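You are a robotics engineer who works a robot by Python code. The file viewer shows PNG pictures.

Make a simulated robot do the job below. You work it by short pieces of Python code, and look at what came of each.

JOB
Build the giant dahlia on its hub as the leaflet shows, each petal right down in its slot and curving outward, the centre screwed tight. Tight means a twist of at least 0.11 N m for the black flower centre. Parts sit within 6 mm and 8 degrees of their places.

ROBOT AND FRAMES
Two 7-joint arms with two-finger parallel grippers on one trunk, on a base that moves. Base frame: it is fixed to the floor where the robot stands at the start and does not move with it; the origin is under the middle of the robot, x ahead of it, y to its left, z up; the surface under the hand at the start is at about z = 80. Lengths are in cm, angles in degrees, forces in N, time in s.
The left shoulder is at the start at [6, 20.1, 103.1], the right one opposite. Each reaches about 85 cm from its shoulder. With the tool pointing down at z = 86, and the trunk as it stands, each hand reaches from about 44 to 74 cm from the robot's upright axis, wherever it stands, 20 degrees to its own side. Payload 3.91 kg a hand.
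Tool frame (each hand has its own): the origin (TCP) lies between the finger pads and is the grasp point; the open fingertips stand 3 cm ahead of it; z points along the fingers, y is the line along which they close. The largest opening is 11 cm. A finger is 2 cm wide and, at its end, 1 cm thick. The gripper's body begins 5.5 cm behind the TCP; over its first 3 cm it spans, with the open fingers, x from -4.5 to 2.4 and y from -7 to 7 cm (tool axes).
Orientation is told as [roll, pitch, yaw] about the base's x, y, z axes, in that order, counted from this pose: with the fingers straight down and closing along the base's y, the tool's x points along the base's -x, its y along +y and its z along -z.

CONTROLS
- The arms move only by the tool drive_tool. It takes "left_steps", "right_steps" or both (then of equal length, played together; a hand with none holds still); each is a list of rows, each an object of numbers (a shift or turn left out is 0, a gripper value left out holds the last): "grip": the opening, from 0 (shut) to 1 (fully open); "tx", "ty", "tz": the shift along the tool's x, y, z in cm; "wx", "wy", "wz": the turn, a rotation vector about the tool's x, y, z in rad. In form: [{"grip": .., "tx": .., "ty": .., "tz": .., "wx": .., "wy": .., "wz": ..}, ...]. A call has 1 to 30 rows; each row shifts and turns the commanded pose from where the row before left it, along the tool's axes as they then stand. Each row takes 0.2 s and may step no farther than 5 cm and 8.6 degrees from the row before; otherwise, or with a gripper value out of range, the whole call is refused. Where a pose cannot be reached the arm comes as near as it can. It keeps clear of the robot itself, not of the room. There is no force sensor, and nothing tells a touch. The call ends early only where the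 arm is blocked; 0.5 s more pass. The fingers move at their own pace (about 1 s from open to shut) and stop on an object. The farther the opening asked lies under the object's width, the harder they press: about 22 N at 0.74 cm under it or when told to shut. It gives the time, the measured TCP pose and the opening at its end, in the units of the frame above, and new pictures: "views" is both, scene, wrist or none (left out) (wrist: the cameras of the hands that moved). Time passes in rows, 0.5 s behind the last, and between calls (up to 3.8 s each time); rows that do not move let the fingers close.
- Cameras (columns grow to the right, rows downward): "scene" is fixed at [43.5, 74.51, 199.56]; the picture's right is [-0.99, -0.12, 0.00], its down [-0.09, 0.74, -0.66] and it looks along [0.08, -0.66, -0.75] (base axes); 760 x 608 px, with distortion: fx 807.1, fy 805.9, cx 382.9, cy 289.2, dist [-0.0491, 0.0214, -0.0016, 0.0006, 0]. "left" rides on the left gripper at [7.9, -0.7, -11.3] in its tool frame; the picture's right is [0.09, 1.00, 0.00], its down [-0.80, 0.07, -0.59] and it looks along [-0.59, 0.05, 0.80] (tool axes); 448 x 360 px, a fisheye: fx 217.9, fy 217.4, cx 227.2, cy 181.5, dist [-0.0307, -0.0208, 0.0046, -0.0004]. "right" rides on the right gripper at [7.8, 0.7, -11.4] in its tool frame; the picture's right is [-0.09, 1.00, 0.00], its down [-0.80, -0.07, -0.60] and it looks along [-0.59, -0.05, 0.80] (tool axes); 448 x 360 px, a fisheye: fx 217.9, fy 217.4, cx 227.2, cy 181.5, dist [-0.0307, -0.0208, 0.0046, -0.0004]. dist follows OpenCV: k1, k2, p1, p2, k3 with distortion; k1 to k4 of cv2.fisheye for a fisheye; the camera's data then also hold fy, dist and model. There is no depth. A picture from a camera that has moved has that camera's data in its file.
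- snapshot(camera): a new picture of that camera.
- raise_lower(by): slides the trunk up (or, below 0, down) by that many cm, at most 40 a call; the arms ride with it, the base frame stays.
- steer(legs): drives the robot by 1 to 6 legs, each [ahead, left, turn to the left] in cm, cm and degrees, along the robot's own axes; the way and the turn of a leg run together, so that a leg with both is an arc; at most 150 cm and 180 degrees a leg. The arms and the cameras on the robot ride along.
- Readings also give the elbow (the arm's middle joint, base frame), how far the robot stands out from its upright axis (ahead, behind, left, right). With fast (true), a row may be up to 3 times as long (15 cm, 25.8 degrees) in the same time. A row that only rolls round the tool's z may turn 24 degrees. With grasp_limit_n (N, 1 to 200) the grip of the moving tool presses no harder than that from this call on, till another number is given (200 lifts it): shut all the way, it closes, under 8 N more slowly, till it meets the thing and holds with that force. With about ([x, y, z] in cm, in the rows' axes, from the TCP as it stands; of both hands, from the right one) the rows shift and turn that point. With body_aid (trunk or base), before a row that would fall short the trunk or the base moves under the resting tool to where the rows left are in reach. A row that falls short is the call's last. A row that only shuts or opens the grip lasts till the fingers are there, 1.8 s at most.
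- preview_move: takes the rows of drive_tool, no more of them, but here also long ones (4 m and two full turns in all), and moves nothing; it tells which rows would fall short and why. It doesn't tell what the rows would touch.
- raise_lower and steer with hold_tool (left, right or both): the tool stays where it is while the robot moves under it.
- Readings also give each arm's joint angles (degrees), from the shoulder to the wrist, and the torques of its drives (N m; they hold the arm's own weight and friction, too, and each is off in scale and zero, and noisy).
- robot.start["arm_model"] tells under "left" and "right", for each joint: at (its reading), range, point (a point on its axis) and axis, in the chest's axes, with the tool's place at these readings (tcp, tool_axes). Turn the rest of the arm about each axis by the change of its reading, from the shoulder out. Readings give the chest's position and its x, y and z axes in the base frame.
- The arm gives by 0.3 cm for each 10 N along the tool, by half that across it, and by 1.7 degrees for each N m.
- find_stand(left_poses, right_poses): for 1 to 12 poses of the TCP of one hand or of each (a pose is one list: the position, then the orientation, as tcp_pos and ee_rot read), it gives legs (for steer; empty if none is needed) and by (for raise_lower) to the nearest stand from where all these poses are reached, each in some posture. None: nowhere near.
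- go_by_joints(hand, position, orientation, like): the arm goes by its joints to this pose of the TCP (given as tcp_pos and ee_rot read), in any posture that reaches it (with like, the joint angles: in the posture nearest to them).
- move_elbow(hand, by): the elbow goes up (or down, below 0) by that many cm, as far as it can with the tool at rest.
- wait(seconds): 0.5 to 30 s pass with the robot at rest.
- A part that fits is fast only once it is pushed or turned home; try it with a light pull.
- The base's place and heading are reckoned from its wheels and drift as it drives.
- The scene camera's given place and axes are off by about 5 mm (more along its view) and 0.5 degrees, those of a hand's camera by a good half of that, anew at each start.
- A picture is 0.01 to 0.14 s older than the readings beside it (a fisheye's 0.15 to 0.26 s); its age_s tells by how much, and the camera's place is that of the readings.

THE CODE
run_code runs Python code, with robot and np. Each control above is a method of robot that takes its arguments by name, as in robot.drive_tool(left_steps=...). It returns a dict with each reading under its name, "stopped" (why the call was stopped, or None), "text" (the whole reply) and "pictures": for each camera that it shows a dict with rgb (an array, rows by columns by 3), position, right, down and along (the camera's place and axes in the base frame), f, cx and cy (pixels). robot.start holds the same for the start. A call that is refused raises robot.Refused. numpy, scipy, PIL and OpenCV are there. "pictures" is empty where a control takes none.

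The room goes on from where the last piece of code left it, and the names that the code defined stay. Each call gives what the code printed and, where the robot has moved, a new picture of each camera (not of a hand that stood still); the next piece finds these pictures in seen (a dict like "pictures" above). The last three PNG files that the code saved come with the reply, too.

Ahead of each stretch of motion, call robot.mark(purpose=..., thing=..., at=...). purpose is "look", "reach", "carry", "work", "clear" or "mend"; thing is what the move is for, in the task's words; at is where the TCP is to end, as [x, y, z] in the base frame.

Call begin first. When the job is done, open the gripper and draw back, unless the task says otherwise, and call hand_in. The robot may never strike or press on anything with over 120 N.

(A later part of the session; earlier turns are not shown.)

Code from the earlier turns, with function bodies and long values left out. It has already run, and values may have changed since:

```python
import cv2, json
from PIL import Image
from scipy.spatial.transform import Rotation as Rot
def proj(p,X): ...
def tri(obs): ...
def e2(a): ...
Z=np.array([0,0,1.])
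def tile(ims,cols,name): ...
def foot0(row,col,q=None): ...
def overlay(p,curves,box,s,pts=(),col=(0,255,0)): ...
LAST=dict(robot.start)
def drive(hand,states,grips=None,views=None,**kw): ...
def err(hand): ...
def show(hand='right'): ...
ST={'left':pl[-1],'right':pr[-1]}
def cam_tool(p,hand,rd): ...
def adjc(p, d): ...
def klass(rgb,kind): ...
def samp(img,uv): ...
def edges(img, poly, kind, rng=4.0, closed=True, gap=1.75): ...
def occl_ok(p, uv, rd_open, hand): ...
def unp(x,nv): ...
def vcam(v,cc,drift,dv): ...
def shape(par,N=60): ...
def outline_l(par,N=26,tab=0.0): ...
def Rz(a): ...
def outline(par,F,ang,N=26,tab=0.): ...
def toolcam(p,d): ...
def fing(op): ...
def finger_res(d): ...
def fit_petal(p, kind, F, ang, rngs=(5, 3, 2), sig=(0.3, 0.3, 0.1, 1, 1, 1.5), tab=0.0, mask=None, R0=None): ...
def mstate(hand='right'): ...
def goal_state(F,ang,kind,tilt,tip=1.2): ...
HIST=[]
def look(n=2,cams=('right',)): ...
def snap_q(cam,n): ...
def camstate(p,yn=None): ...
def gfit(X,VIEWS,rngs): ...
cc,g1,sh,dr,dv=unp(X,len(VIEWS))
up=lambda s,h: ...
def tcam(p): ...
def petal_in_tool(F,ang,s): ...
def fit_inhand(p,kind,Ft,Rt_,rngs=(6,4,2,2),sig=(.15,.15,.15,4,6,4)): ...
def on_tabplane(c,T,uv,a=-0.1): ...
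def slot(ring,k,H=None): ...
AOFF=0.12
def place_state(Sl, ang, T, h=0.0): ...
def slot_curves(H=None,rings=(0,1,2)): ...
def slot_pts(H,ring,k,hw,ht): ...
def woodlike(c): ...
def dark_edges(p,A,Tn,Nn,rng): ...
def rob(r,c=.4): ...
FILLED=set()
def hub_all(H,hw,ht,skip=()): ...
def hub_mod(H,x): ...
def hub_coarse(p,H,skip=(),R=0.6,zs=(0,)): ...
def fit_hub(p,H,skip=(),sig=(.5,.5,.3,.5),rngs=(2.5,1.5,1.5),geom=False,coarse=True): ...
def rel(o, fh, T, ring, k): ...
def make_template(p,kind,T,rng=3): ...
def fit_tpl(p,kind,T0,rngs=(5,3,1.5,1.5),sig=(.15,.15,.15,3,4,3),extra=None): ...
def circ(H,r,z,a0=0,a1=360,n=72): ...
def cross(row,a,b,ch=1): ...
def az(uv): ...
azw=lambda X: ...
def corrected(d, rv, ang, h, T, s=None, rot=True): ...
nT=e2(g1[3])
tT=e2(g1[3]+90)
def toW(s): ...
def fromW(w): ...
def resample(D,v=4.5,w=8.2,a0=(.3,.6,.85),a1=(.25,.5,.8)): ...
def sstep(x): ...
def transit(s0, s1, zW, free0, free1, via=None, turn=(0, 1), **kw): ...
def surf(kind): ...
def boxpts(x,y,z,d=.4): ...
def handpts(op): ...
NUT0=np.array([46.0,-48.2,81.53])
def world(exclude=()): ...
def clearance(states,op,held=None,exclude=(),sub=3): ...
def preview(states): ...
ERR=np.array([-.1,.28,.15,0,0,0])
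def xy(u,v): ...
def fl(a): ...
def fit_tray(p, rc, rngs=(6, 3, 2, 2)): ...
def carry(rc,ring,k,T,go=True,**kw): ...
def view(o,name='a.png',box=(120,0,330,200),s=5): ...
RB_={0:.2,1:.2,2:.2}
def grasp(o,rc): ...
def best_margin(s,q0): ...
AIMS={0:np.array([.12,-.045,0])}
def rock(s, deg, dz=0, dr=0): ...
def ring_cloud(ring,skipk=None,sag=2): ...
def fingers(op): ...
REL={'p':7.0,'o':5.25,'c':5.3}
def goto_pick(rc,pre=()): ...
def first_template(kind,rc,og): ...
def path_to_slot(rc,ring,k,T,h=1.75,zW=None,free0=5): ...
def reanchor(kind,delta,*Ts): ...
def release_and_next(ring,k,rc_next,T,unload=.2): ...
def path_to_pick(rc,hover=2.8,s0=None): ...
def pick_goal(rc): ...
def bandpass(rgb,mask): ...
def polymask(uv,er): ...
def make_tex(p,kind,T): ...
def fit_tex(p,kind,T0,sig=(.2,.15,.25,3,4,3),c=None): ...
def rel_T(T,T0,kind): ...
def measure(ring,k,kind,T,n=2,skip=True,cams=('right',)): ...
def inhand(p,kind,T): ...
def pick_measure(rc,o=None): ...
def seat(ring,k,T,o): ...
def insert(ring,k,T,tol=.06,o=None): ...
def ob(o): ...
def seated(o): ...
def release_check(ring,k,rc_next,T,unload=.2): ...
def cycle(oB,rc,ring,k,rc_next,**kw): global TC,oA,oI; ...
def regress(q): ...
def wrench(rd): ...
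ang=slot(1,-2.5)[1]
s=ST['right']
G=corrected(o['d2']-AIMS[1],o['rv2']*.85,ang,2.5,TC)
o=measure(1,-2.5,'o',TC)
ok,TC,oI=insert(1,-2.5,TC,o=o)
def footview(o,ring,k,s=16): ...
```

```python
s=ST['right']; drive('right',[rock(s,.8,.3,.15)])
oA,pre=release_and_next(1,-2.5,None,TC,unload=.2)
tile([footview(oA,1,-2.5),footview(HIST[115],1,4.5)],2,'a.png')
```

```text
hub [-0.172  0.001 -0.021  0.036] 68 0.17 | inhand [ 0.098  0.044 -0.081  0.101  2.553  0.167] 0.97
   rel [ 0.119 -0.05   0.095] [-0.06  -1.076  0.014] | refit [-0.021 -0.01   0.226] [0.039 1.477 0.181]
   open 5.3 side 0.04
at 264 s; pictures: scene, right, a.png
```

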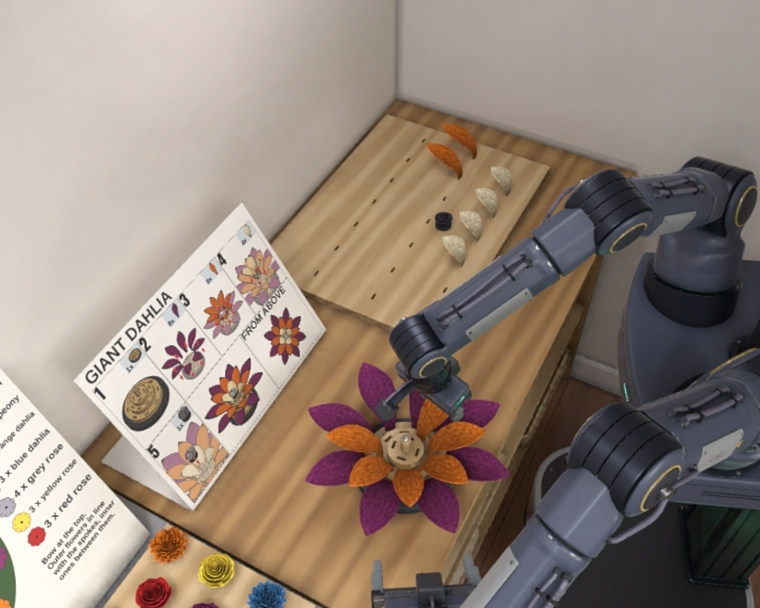

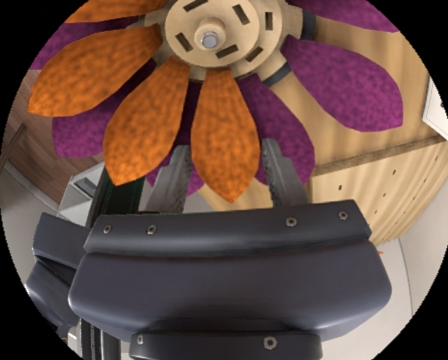

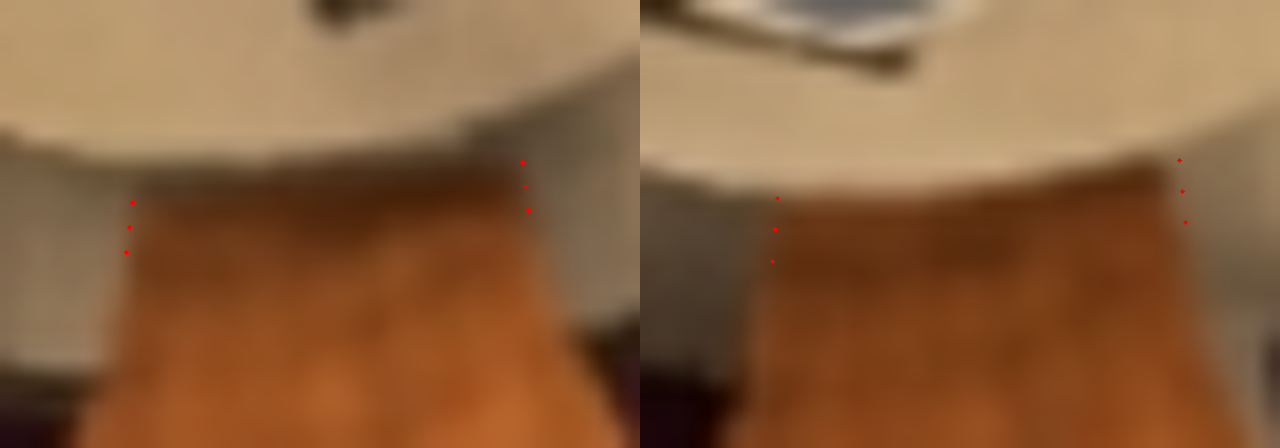

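```python
oB=goto_pick((1,1),pre)
def path_to_slot(rc,ring,k,T,h=1.95,zW=None,free0=5):
    Sl,a=slot(ring,k); G=place_state(Sl+e2(a)*RB_[ring],a,T,h)-ERR
    zW=[116.5,119.5,120][ring] if zW is None else zW
    return transit(ST['right'],G,zW,free0 if rc[0]==0 else 7,[5,4,3][ring],turn=(0,.95),a0=(.08,.2,.45,.8) if free0>1 else (.3,.6,.85),a1=(.15,.4,.75))
oB=cycle(oB,(1,1),1,-1.5,(1,0))
```

```text
23 {'hand-tray(1, 1)': (1.1, 18.0), 'hand-tray(1, 0)': (1.8, 18.0), 'hand-hub(1, -2.5)': (2.0, 0.0)} every row is in reach
t 269.8 err [-0.31  0.33  0.02] [ 0.09 -0.03 -0.15] open 5.97 q [40.3, 40.5, 1.4, 78.8, -17.4, 27.7, -8.4] tq [-4.17, -18.81, 1.95, -3.72, -0.01, -0.38, 0.02] chest [-3.64, -10.06, 111.11]
tray shift edge [-0.227 -0.039  0.327] tex [-0.369  0.031  0.616] 0.97 delta in tray axes [ 0.001  0.059 -2.103]
t 271.9 err [-0.4   0.39  0.15] [ 0.14 -0.16 -0.12] open 4.58 q [40.7, 42.8, 1.2, 78.7, -17.5, 25.4, -8.5] tq [-4.26, -18.43, 2.43, -4.3, 0.12, -0.43, 0.01] chest [-3.65, -10.06, 111.11]
grip [ 0.078  0.005 -0.278 -0.518  0.096  0.316] 0.98
23 {'petal-hub(1, -2.5)': (1.2, 21.7), 'hand-hub(1, -2.5)': (1.3, 22.0), 'petal-hub(0, -1)': (1.8, 22.0), 'hand-tray(1, 0)': (2.2, 0.0), 'hand-hub(0, -1)': (2.4, 22.0)}
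every row is in reach
t 277.7 err [-0.13  0.41  0.35] [-0.04  0.08  0.06] open 4.58 q [-44.4, 80.4, -17.7, 45.0, -17.1, 80.0, 125.6] tq [-4.75, -21.12, -0.26, -4.48, -0.32, 0.27, -0.07] chest [-3.78, -10.06, 111.2]
hub [ 0.015 -0.321  0.01   0.05 ] 48 0.14 | inhand [ 0.013 -0.001 -0.033 -0.003  0.651  0.054] 0.98
   rel [-0.112  0.009  2.088] [-0.206 -0.095 -0.015] | refit [-0.16   0.003  2.108] [-0.209  0.556  0.038]
hub [ 0.06  -0.176 -0.237  0.18 ] 48 0.12 | inhand [-0.004 -0.001  0.002  0.036  0.027  0.018] 0.98
   rel [0.173 0.045 1.677] [-0.185  0.533 -0.096] | refit [0.167 0.046 1.682] [-0.149  0.56  -0.078]
hub [-0.196 -0.127 -0.176  0.093] 44 0.14 | inhand [ 0.012 -0.001 -0.022  0.026  0.902  0.007] 0.98
   rel [ 0.141 -0.042  0.497] [-0.257  0.611 -0.092] | refit [ 0.069 -0.041  0.551] [-0.23   1.513 -0.088]
t 280.4 err [-0.01  0.33  0.5 ] [-0.27 -0.42  0.16] open 4.58 q [-44.3, 82.7, -18.3, 45.0, -17.6, 78.4, 126.6] tq [-5.45, -17.45, 0.75, -3.85, 0.37, -0.33, 0.06] chest [-3.83, -10.1, 111.21]
hub [ 0.008 -0.188 -0.185 -0.025] 44 0.18 | inhand [ 0.043 -0.003 -0.061 -0.031  1.68   0.002] 0.98
   rel [0.242 0.028 0.076] [ 0.103 -0.618  0.121] | refit [0.128 0.021 0.154] [0.07  1.061 0.125]
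t 281.1 err [0.   0.25 0.61] [-0.29 -0.14 -0.36] open 4.58 q [-44.3, 83.2, -18.4, 44.0, -17.6, 79.3, 126.7] tq [-5.25, -16.69, 1.4, -4.17, 0.77, -0.61, 0.08] chest [-3.81, -10.14, 111.04]
hub [ 0.022  0.035 -0.149 -0.191] 43 0.15 | inhand [ 0.068 -0.003 -0.092 -0.118  2.784  0.006] 0.97
   rel [ 0.343  0.026 -0.08 ] [ 0.091 -1.126 -0.009] | refit [0.152 0.011 0.059] [-0.027  1.658 -0.002]
at 281 s; pictures: scene, right, a.png
```

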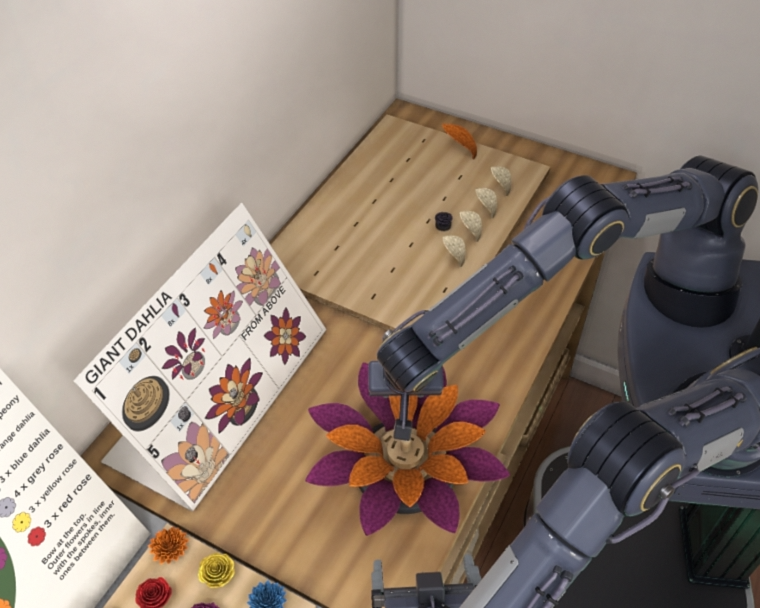

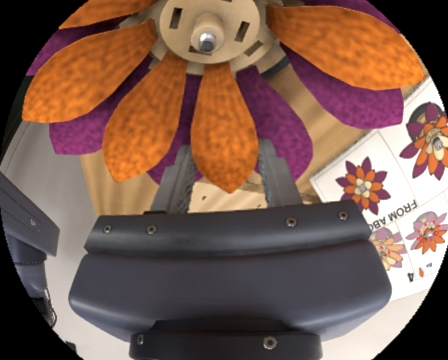

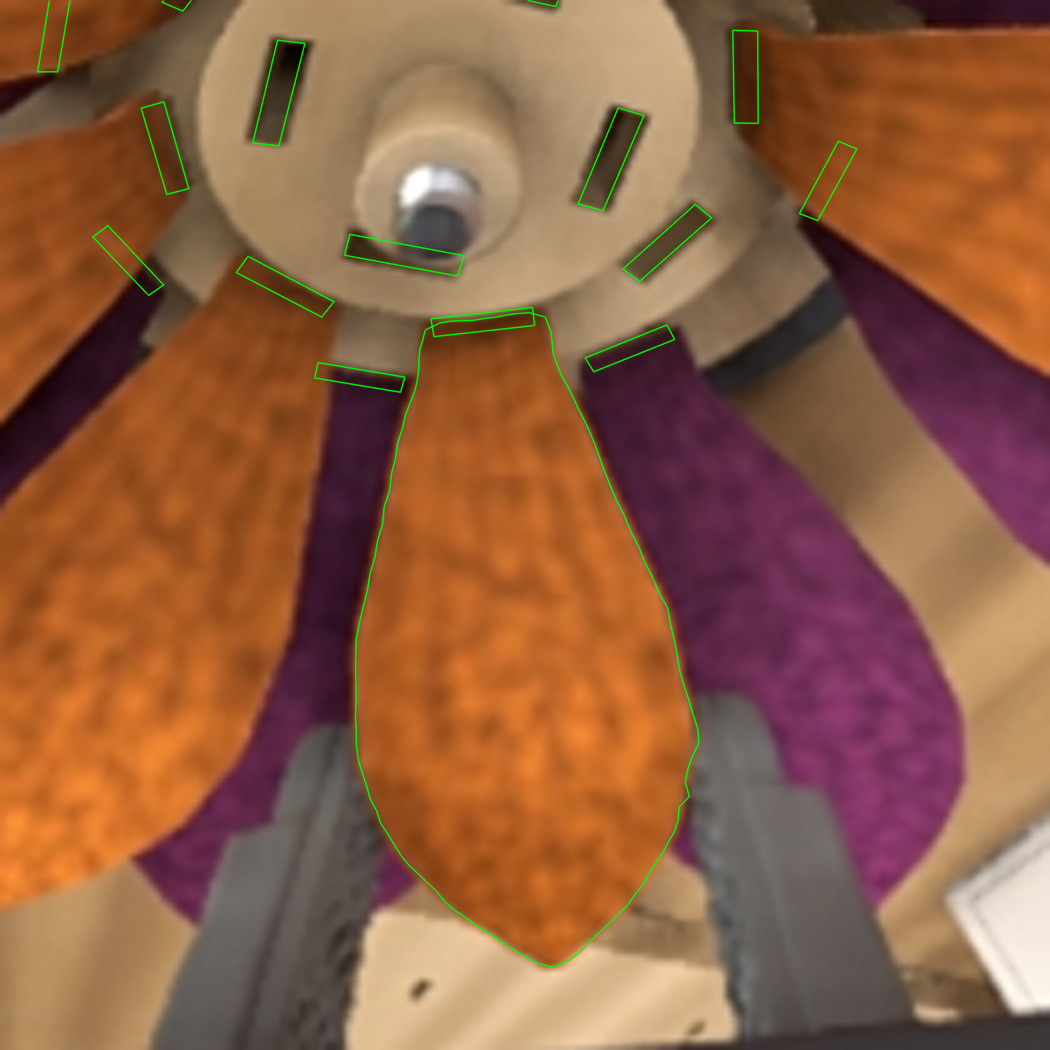

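```python
s=ST['right']; drive('right',[rock(s,.3,.15,0)])
oA,pre=release_and_next(1,-1.5,None,TC,unload=.2)
def neighbour(o,ring,k,kind='o'):
    c=o['fh']['cam']; Sl,a=slot(ring,k,o['fh']['H']); best=None
    for da in(0,.15,-.15):
      for dy in(0,.12,-.12):
        T0=(Sl+Rz(a)@[-.03+da,-.04+dy,.04],Rz(a)@Rot.from_euler('y',.5,degrees=True).as_matrix())
        f=fit_tex(o['right'],kind,T0,sig=(.2,.2,.3,1,1,1),c=c)
        if best is None or f['ncc']>best['ncc']: best=f
        if best['ncc']>.8: break
      if best['ncc']>.8: break
    T=best['T']; return Rz(a).T@(T[0]-Sl)+[AOFF,0,0],np.degrees(Rot.from_matrix(Rz(a).T@T[1]).as_rotvec()),round(best['ncc'],2)
for o_,k in((HIST[100],1.5),(HIST[108],2.5),(HIST[115],3.5),(oA,-2.5)): print(k,*neighbour(o_,1,k))
tile([footview(oA,1,-1.5),footview(oA,1,-2.5),footview(HIST[115],1,4.5),footview(HIST[115],1,3.5)],2,'a.png')
```

```text
hub [-0.04  -0.121  0.051  0.101] 43 0.15 | inhand [0.078 0.076 0.096 0.168 1.262 0.316] 0.97
   rel [ 0.134 -0.056 -0.133] [ 0.114 -0.52  -0.287] | refit [0.093 0.009 0.067] [0.283 0.741 0.031]
   open 5.31 side 0.08
1.5 [0.098 0.048 0.055] [2.641 0.839 0.695] 0.93
2.5 [0.067 0.06  0.106] [2.62  0.999 0.557] 0.93
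3.5 [0.098 0.061 0.065] [2.774 0.824 0.775] 0.92
-2.5 [0.064 0.069 0.104] [2.684 1.152 0.661] 0.93
at 283 s; pictures: scene, right, a.png
```

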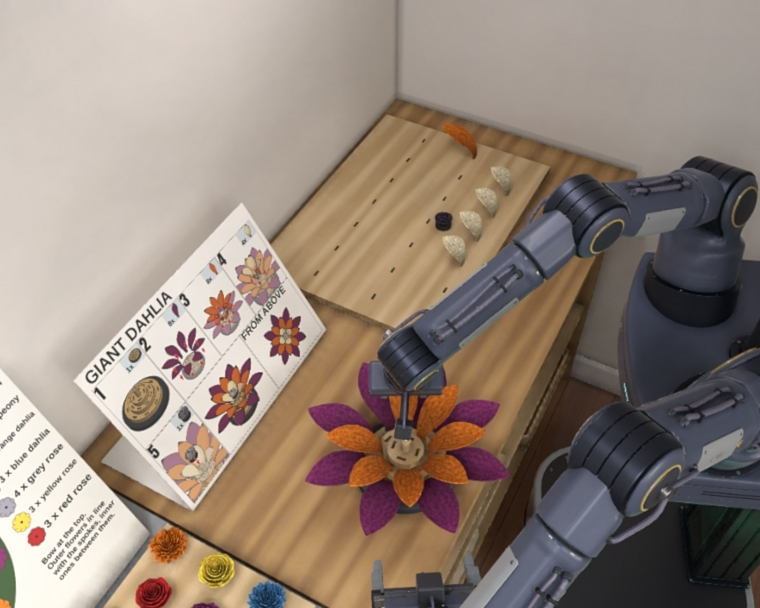

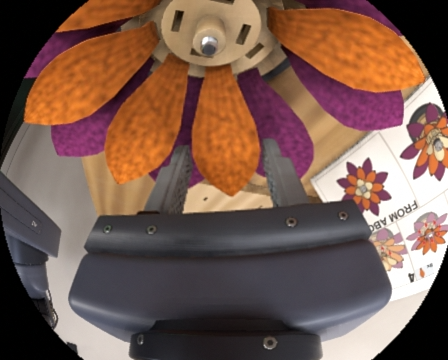

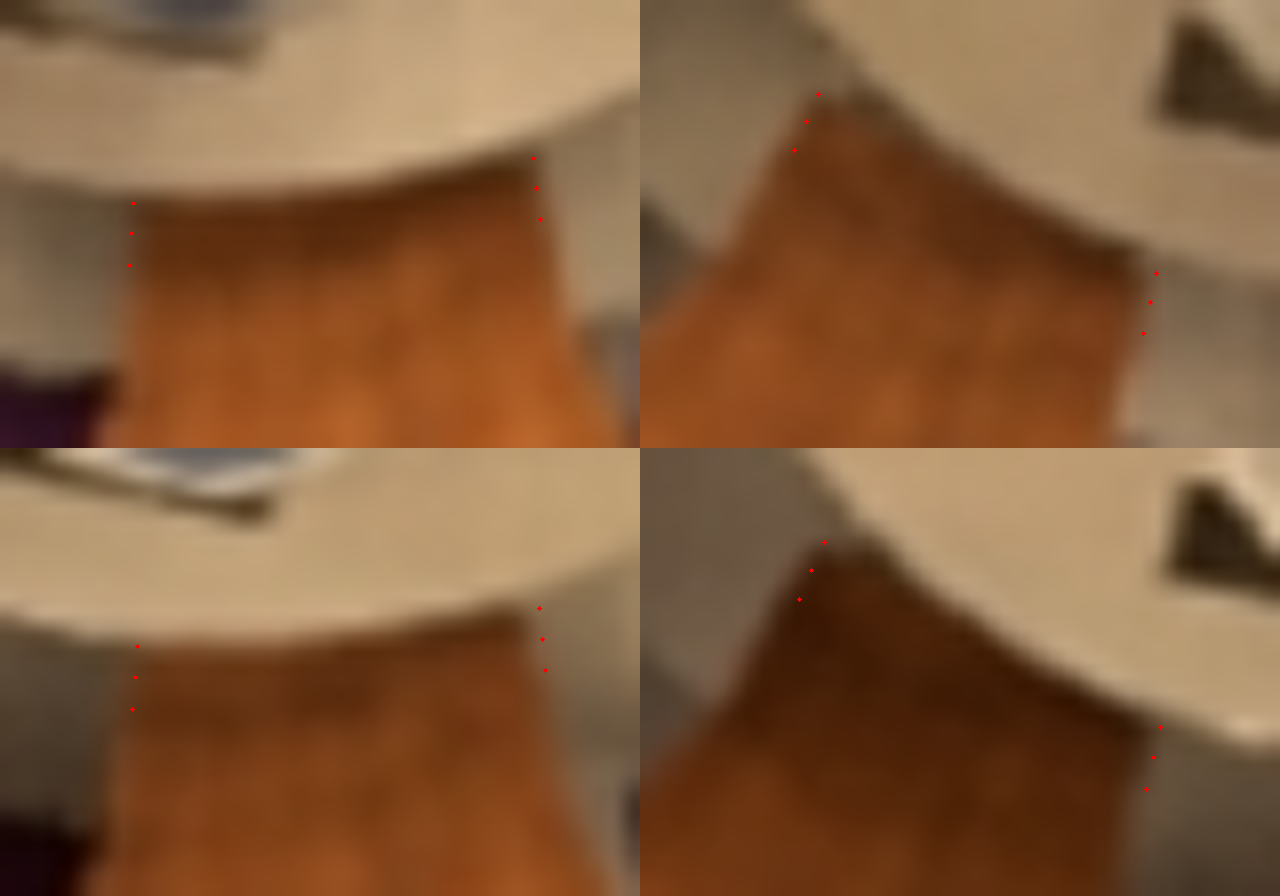

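```python
oB=goto_pick((1,0),pre); oB['delta'][:3]+=nT*.1-Z*.05
def seated(o): return o['d2'][2]<.13
pre=cycle(oB,(1,0),1,-.5,None)
```

```text
23 {'hand-tray(1, 0)': (1.1, 18.0), 'hand-hub(1, -1.5)': (3.0, 0.0)} every row is in reach
t 288.2 err [-0.19  0.18  0.27] [ 0.12  0.06 -0.35] open 5.99 q [53.8, 43.3, 11.6, 69.2, -18.3, 34.5, -17.6] tq [-3.79, -19.56, 2.53, -3.97, 0.06, -0.37, 0.04] chest [-3.73, -10.33, 111.07]
tray shift edge [0.054 0.03  0.3  ] tex [-0.075  0.087  0.561] 0.97 delta in tray axes [ 0.015  0.145 -2.329]
t 290.3 err [-0.26  0.39  0.31] [ 0.21  0.03 -0.22] open 4.57 q [54.6, 45.9, 12.7, 69.0, -20.7, 32.5, -16.2] tq [-2.93, -20.38, 2.73, -3.84, -0.01, -0.38, -0.09] chest [-3.7, -10.25, 110.97]
grip [-0.113  0.032 -0.108 -2.414  0.101  0.74 ] 0.98
25 {'petal-hub(1, -1.5)': (1.0, 24.0), 'hand-hub(1, -1.5)': (1.2, 24.0), 'petal-hub(1, 0.5)': (1.3, 23.7), 'hand-hub(1, 0.5)': (1.5, 24.0), 'hand-hub(0, -1)': (2.3, 24.0)}
every row is in reach
t 296.6 err [-0.17  0.16  0.1 ] [-0.12 -0.1   0.07] open 4.57 q [-37.8, 78.0, -1.2, 48.1, -40.0, 64.1, 93.1] tq [-5.04, -21.2, 1.09, -4.69, -0.39, 0.01, 0.0] chest [-3.69, -10.07, 111.07]
hub [-0.063 -0.234  0.009  0.044] 33 0.11 | inhand [-0.125  0.063 -0.019 -1.314 -0.73   2.353] 0.98
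   rel [0.118 0.026 1.988] [-0.115  0.045  0.016] | refit [ 0.068 -0.228  1.915] [-1.428 -0.682  2.371]
hub [ 0.006 -0.237 -0.181  0.163] 35 0.17 | inhand [-0.006 -0.001  0.005  0.094  0.049  0.061] 0.98
   rel [ 0.095 -0.082  1.503] [-0.267 -0.246  0.227] | refit [ 0.084 -0.079  1.512] [-0.173 -0.197  0.287]
hub [ 0.136 -0.175 -0.24   0.039] 35 0.16 | inhand [ 0.028 -0.    -0.046 -0.002  1.406  0.078] 0.98
   rel [ 0.176 -0.012  0.722] [-0.277 -0.239  0.297] | refit [ 0.072 -0.019  0.793] [-0.282  1.168  0.372]
t 299.6 err [0.13 0.14 0.49] [ 0.12 -0.1  -0.31] open 4.57 q [-37.0, 80.0, -0.6, 48.0, -42.0, 62.3, 97.3] tq [-6.29, -17.5, 2.29, -3.39, 0.42, -0.04, -0.05] chest [-3.64, -10.07, 111.17]
hub [ 0.188 -0.138 -0.136  0.097] 35 0.2 | inhand [ 0.059  0.001 -0.096 -0.12   3.078  0.146] 0.98
   rel [0.329 0.019 0.076] [-0.212 -1.175 -0.069] | refit [ 0.101 -0.002  0.236] [-0.331  1.903  0.07 ]
t 300.3 err [ 0.19 -0.01  0.46] [-0.12 -0.21 -0.3 ] open 4.57 q [-37.6, 80.2, -1.2, 48.1, -42.5, 62.3, 98.0] tq [-5.94, -15.79, 3.08, -2.66, 0.82, -0.27, -0.03] chest [-3.65, -10.09, 111.18]
hub [ 0.114 -0.199 -0.105  0.097] 35 0.19 | inhand [ 0.074 -0.    -0.116 -0.123  3.663  0.168] 0.98
   rel [ 0.394  0.013 -0.034] [-0.267 -2.244 -0.229] | refit [ 0.126 -0.011  0.151] [-0.385  1.419 -0.072]
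at 300 s; pictures: scene, right, a.png
```

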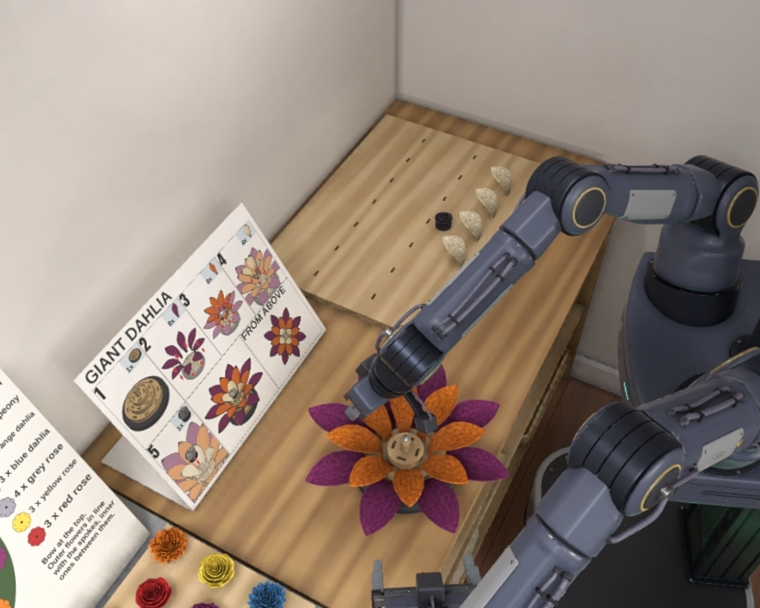

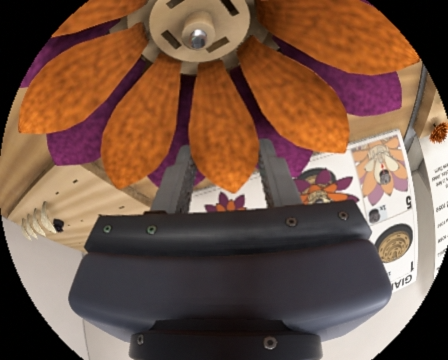

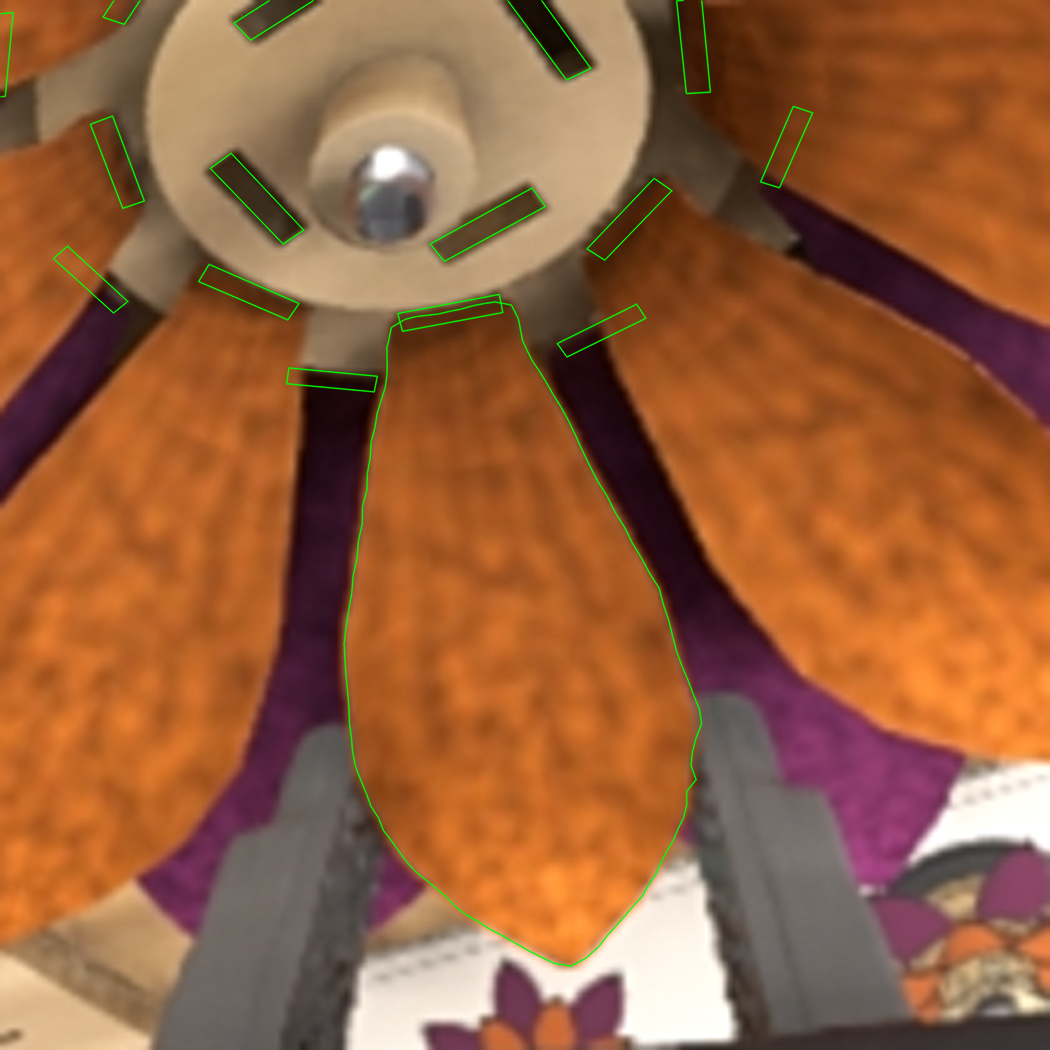

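```python
import inspect
robot.mark(purpose='clear',thing='orange petal',at=fl(up(ST['right'],3)[:3]))
s=ST['right']; G=rock(s,.6,.4,0)
drive('right',[G,G,G],[None,REL['o']/11,None]); FILLED.add((1,-.5)); show()
oA=measure(1,-.5,'o',TC); view(oA,box=(120,0,330,210))
Image.fromarray(footview(oA,1,-.5)).save('b.png')
for k in (0.5,-1.5): print(k,neighbour(oA,1,k))
```

```text
t 301.4 err [0.02 0.32 0.08] [-0.19 -0.02 -0.21] open 5.24 q [-37.5, 80.2, -0.9, 48.1, -42.0, 62.4, 97.8] tq [-5.12, -21.35, 1.16, -4.69, -0.31, 0.07, -0.06] chest [-3.63, -10.04, 111.16]
hub [ 0.096 -0.154  0.078  0.013] 42 0.19 | inhand [ 0.272 -0.057  0.042  0.072  2.135  0.168] 0.98
   rel [ 0.033  0.064 -0.15 ] [-0.396 -1.604 -0.074] | refit [0.1   0.    0.073] [-0.325  0.531  0.088]
0.5 (array([-0.005, -0.102,  0.202]), array([-2.023,  1.47 , -0.358]), 0.92)
-1.5 (array([0.074, 0.095, 0.11 ]), array([2.59 , 0.975, 0.747]), 0.93)
at 301 s; pictures: scene, right, a.png, b.png
```

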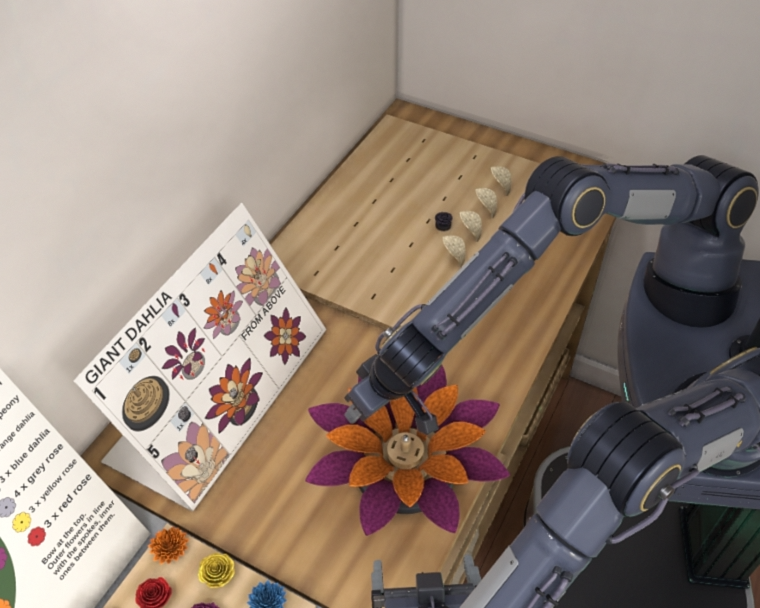

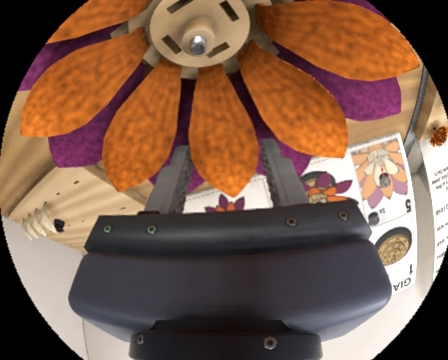

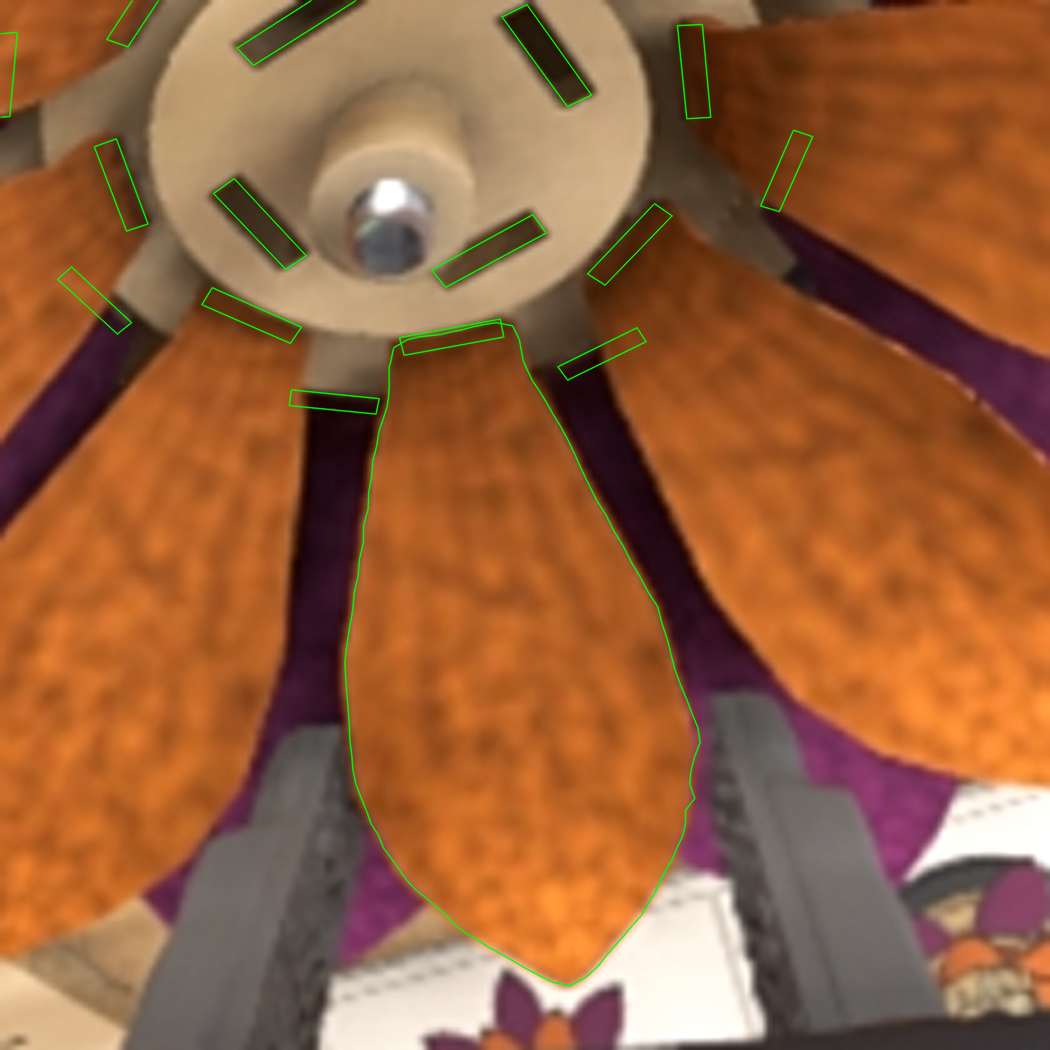

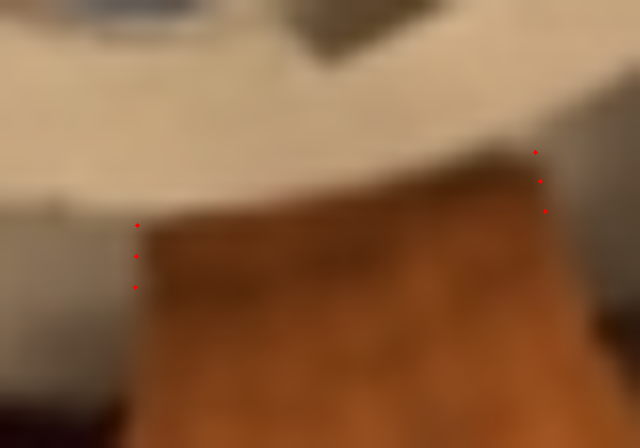

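```python
for q in range(1,5): print(q,foot0(0,q,g1))
print(NUT0, (np.array(NUT0)-foot0(0,4,g1))@nT,(np.array(NUT0)-foot0(0,4,g1))@tT)
N0=np.array([46.0,-48.2,82.8]); cand=[]
for i,o in enumerate(HIST):
    if 'right' not in o: continue
    p=adjc(o['right'],cc['right']); uv=proj(p,N0)[0]; d=np.linalg.norm(p['position']-N0)
    if d<32 and 10<uv[0]<438 and 8<uv[1]<230 and (N0-p['position'])@p['along']>0: cand.append((i,uv.round(0),round(d,1)))
for c in cand: print(c)
```

```text
1 [ 33.291 -60.253  81.527]
2 [ 36.195 -52.808  81.527]
3 [ 39.099 -45.363  81.527]
4 [ 42.003 -37.919  81.527]
[ 46.   -48.2   81.53] 7.460127989593791 -8.12604393013741
(4, array([18., 68.]), np.float64(31.2))
(85, array([ 95., 142.]), np.float64(27.8))
(86, array([ 84., 162.]), np.float64(26.1))
(94, array([46., 68.]), np.float64(23.4))
(95, array([34., 88.]), np.float64(21.8))
(101, array([108.,  38.]), np.float64(18.7))
(102, array([96., 49.]), np.float64(16.6))
(109, array([211.,  12.]), np.float64(16.5))
(110, array([210.,  20.]), np.float64(14.2))
(116, array([320.,  16.]), np.float64(18.0))
(117, array([333.,  23.]), np.float64(15.5))
(126, array([395.,  39.]), np.float64(22.3))
(127, array([408.,  47.]), np.float64(20.8))
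(134, array([436.,  57.]), np.float64(28.3))
at 301 s; pictures: none, as the robot has not moved
```

```python
ims=[]; NB={}
for i in (85,86,94,95,101,102,109,110,116,117,126,127):
    p=adjc(HIST[i]['right'],cc['right']); uv=proj(p,N0)[0]; x0=int(np.clip(uv[0]-35,0,378)); y0=int(max(uv[1]-35,0)); NB[i]=(x0,y0)
    im=overlay(p,[],(x0,y0,x0+70,y0+70),5); im=(255*(im/255.)**.6).astype(np.uint8)
    cv2.putText(im,f'{i} {x0},{y0}',(4,16),0,.55,(0,255,0),1); ims.append(im)
tile(ims,4,'a.png')
Image.fromarray(cv2.resize(HIST[110]['right']['rgb'],None,fx=2.5,fy=2.5,interpolation=cv2.INTER_CUBIC)).save('b.png')
```

```text
at 301 s; pictures: a.png, b.png
```

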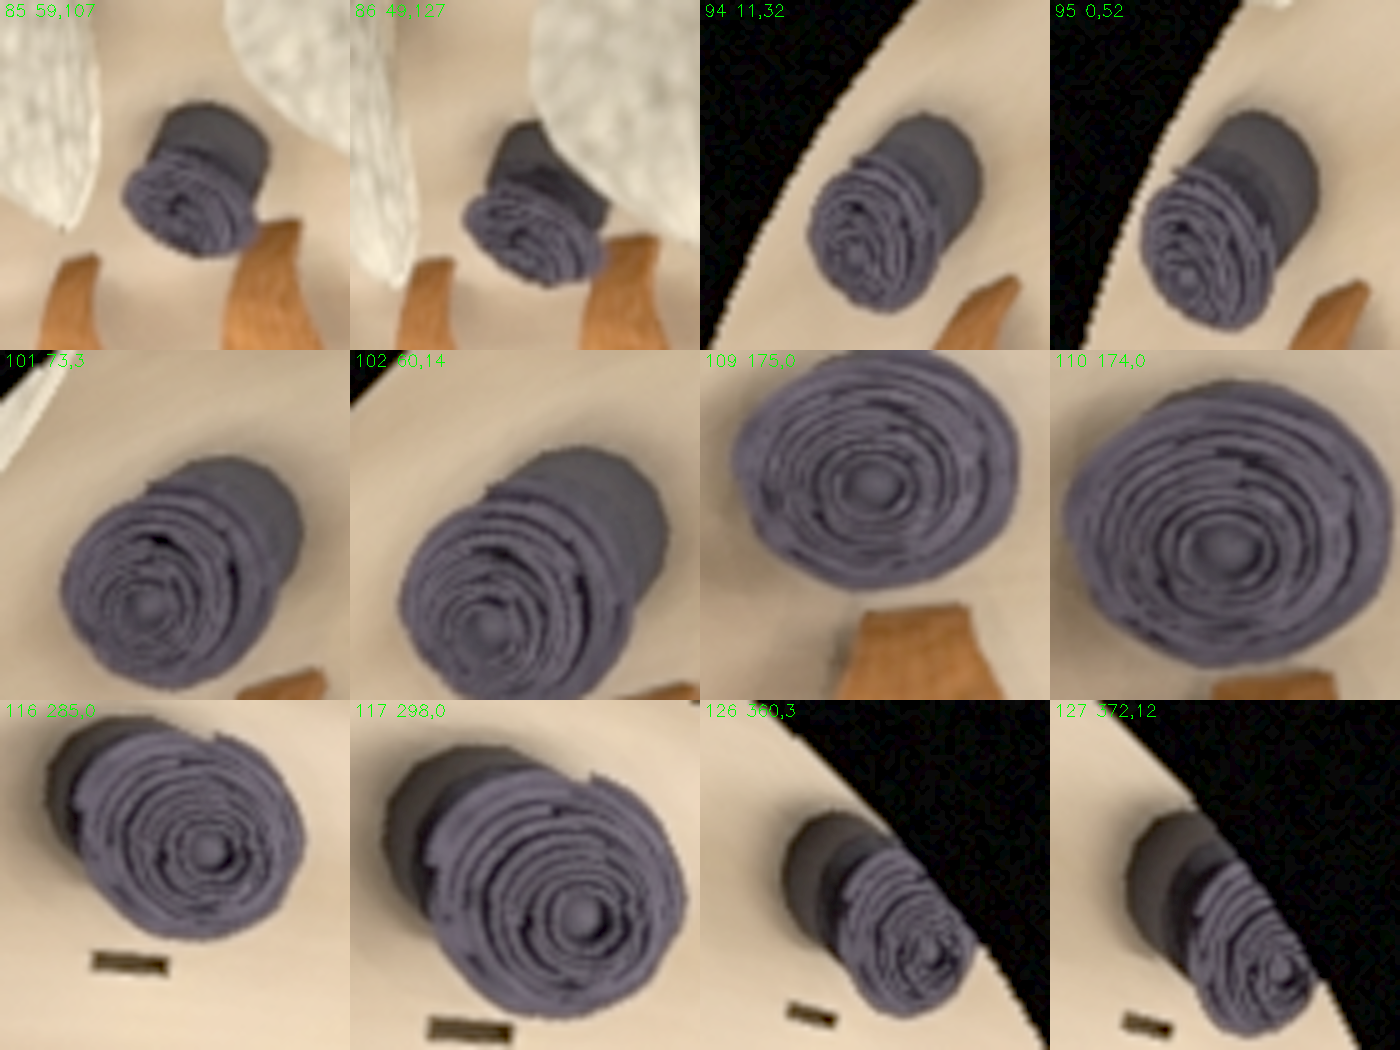

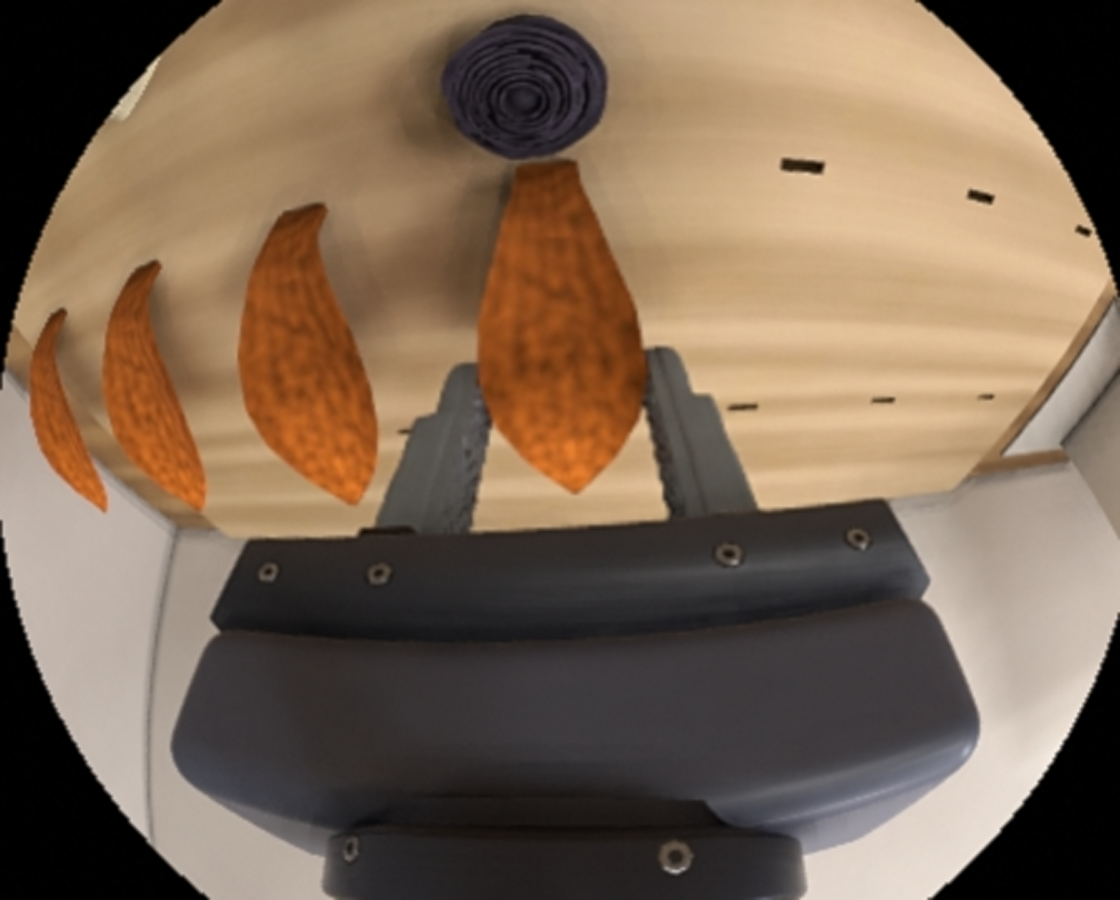

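```python
tc={94:(857-700,258),95:(1186-1050,277),101:(150,607-350),102:(490-350,628-350),109:(873-700,487-350),110:(1225-1050,550-350),116:(208,850-700),117:(580-350,918-700),126:(930-700,953-700),127:(1282-1050,972-700)}
obs=[(adjc(HIST[i]['right'],cc['right']),np.array(NB[i])+(np.array(v)+.5)/5-.5) for i,v in tc.items()]
X,res=tri(obs); print(X,res)
def nutview(C,rings,idx=(85,86,94,95,101,102,109,110,116,117,126,127)):
    ims=[]
    for i in idx:
        p=adjc(HIST[i]['right'],cc['right']); x0,y0=NB[i]; p=dict(p); p['rgb']=(255*(p['rgb']/255.)**.6).astype(np.uint8)
        ims.append(overlay(p,[circ(C,r,z) for r,z in rings],(x0,y0,x0+70,y0+70),5))
    tile(ims,4,'a.png')
nutview(X,[(1.35,81.55),(1.5,84.0)])
```

```text
[ 46.688 -48.519  84.545] [array([-2.2,  0.4]), array([ 0.8, -0.3]), array([-0.6,  1. ]), array([0.5, 0.4]), array([ 1.5, -0.4]), array([ 0.8, -1.1]), array([2.1, 1.4]), array([-0.2, -0.9]), array([-1.3,  0.7]), array([-0.8, -1.5])]
at 301 s; pictures: a.png
```

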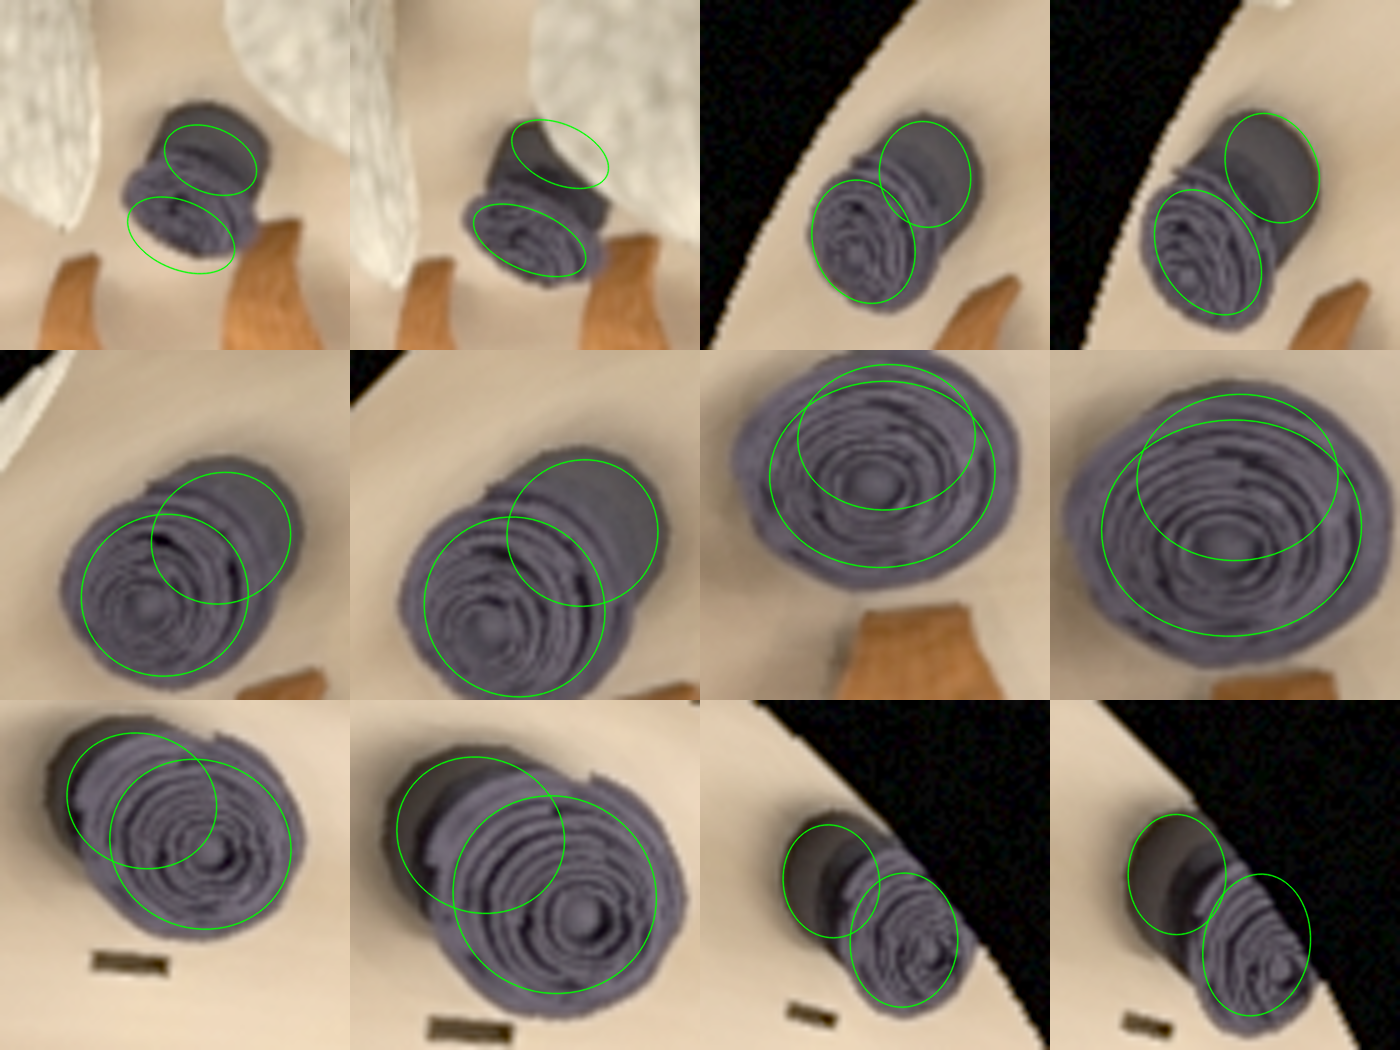

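```python
NUT=np.array([46.69,-48.52,81.53]); nutview(NUT,[(1.6,81.55),(1.6,83.0),(1.85,83.75)])
```

```text
at 301 s; pictures: a.png
```

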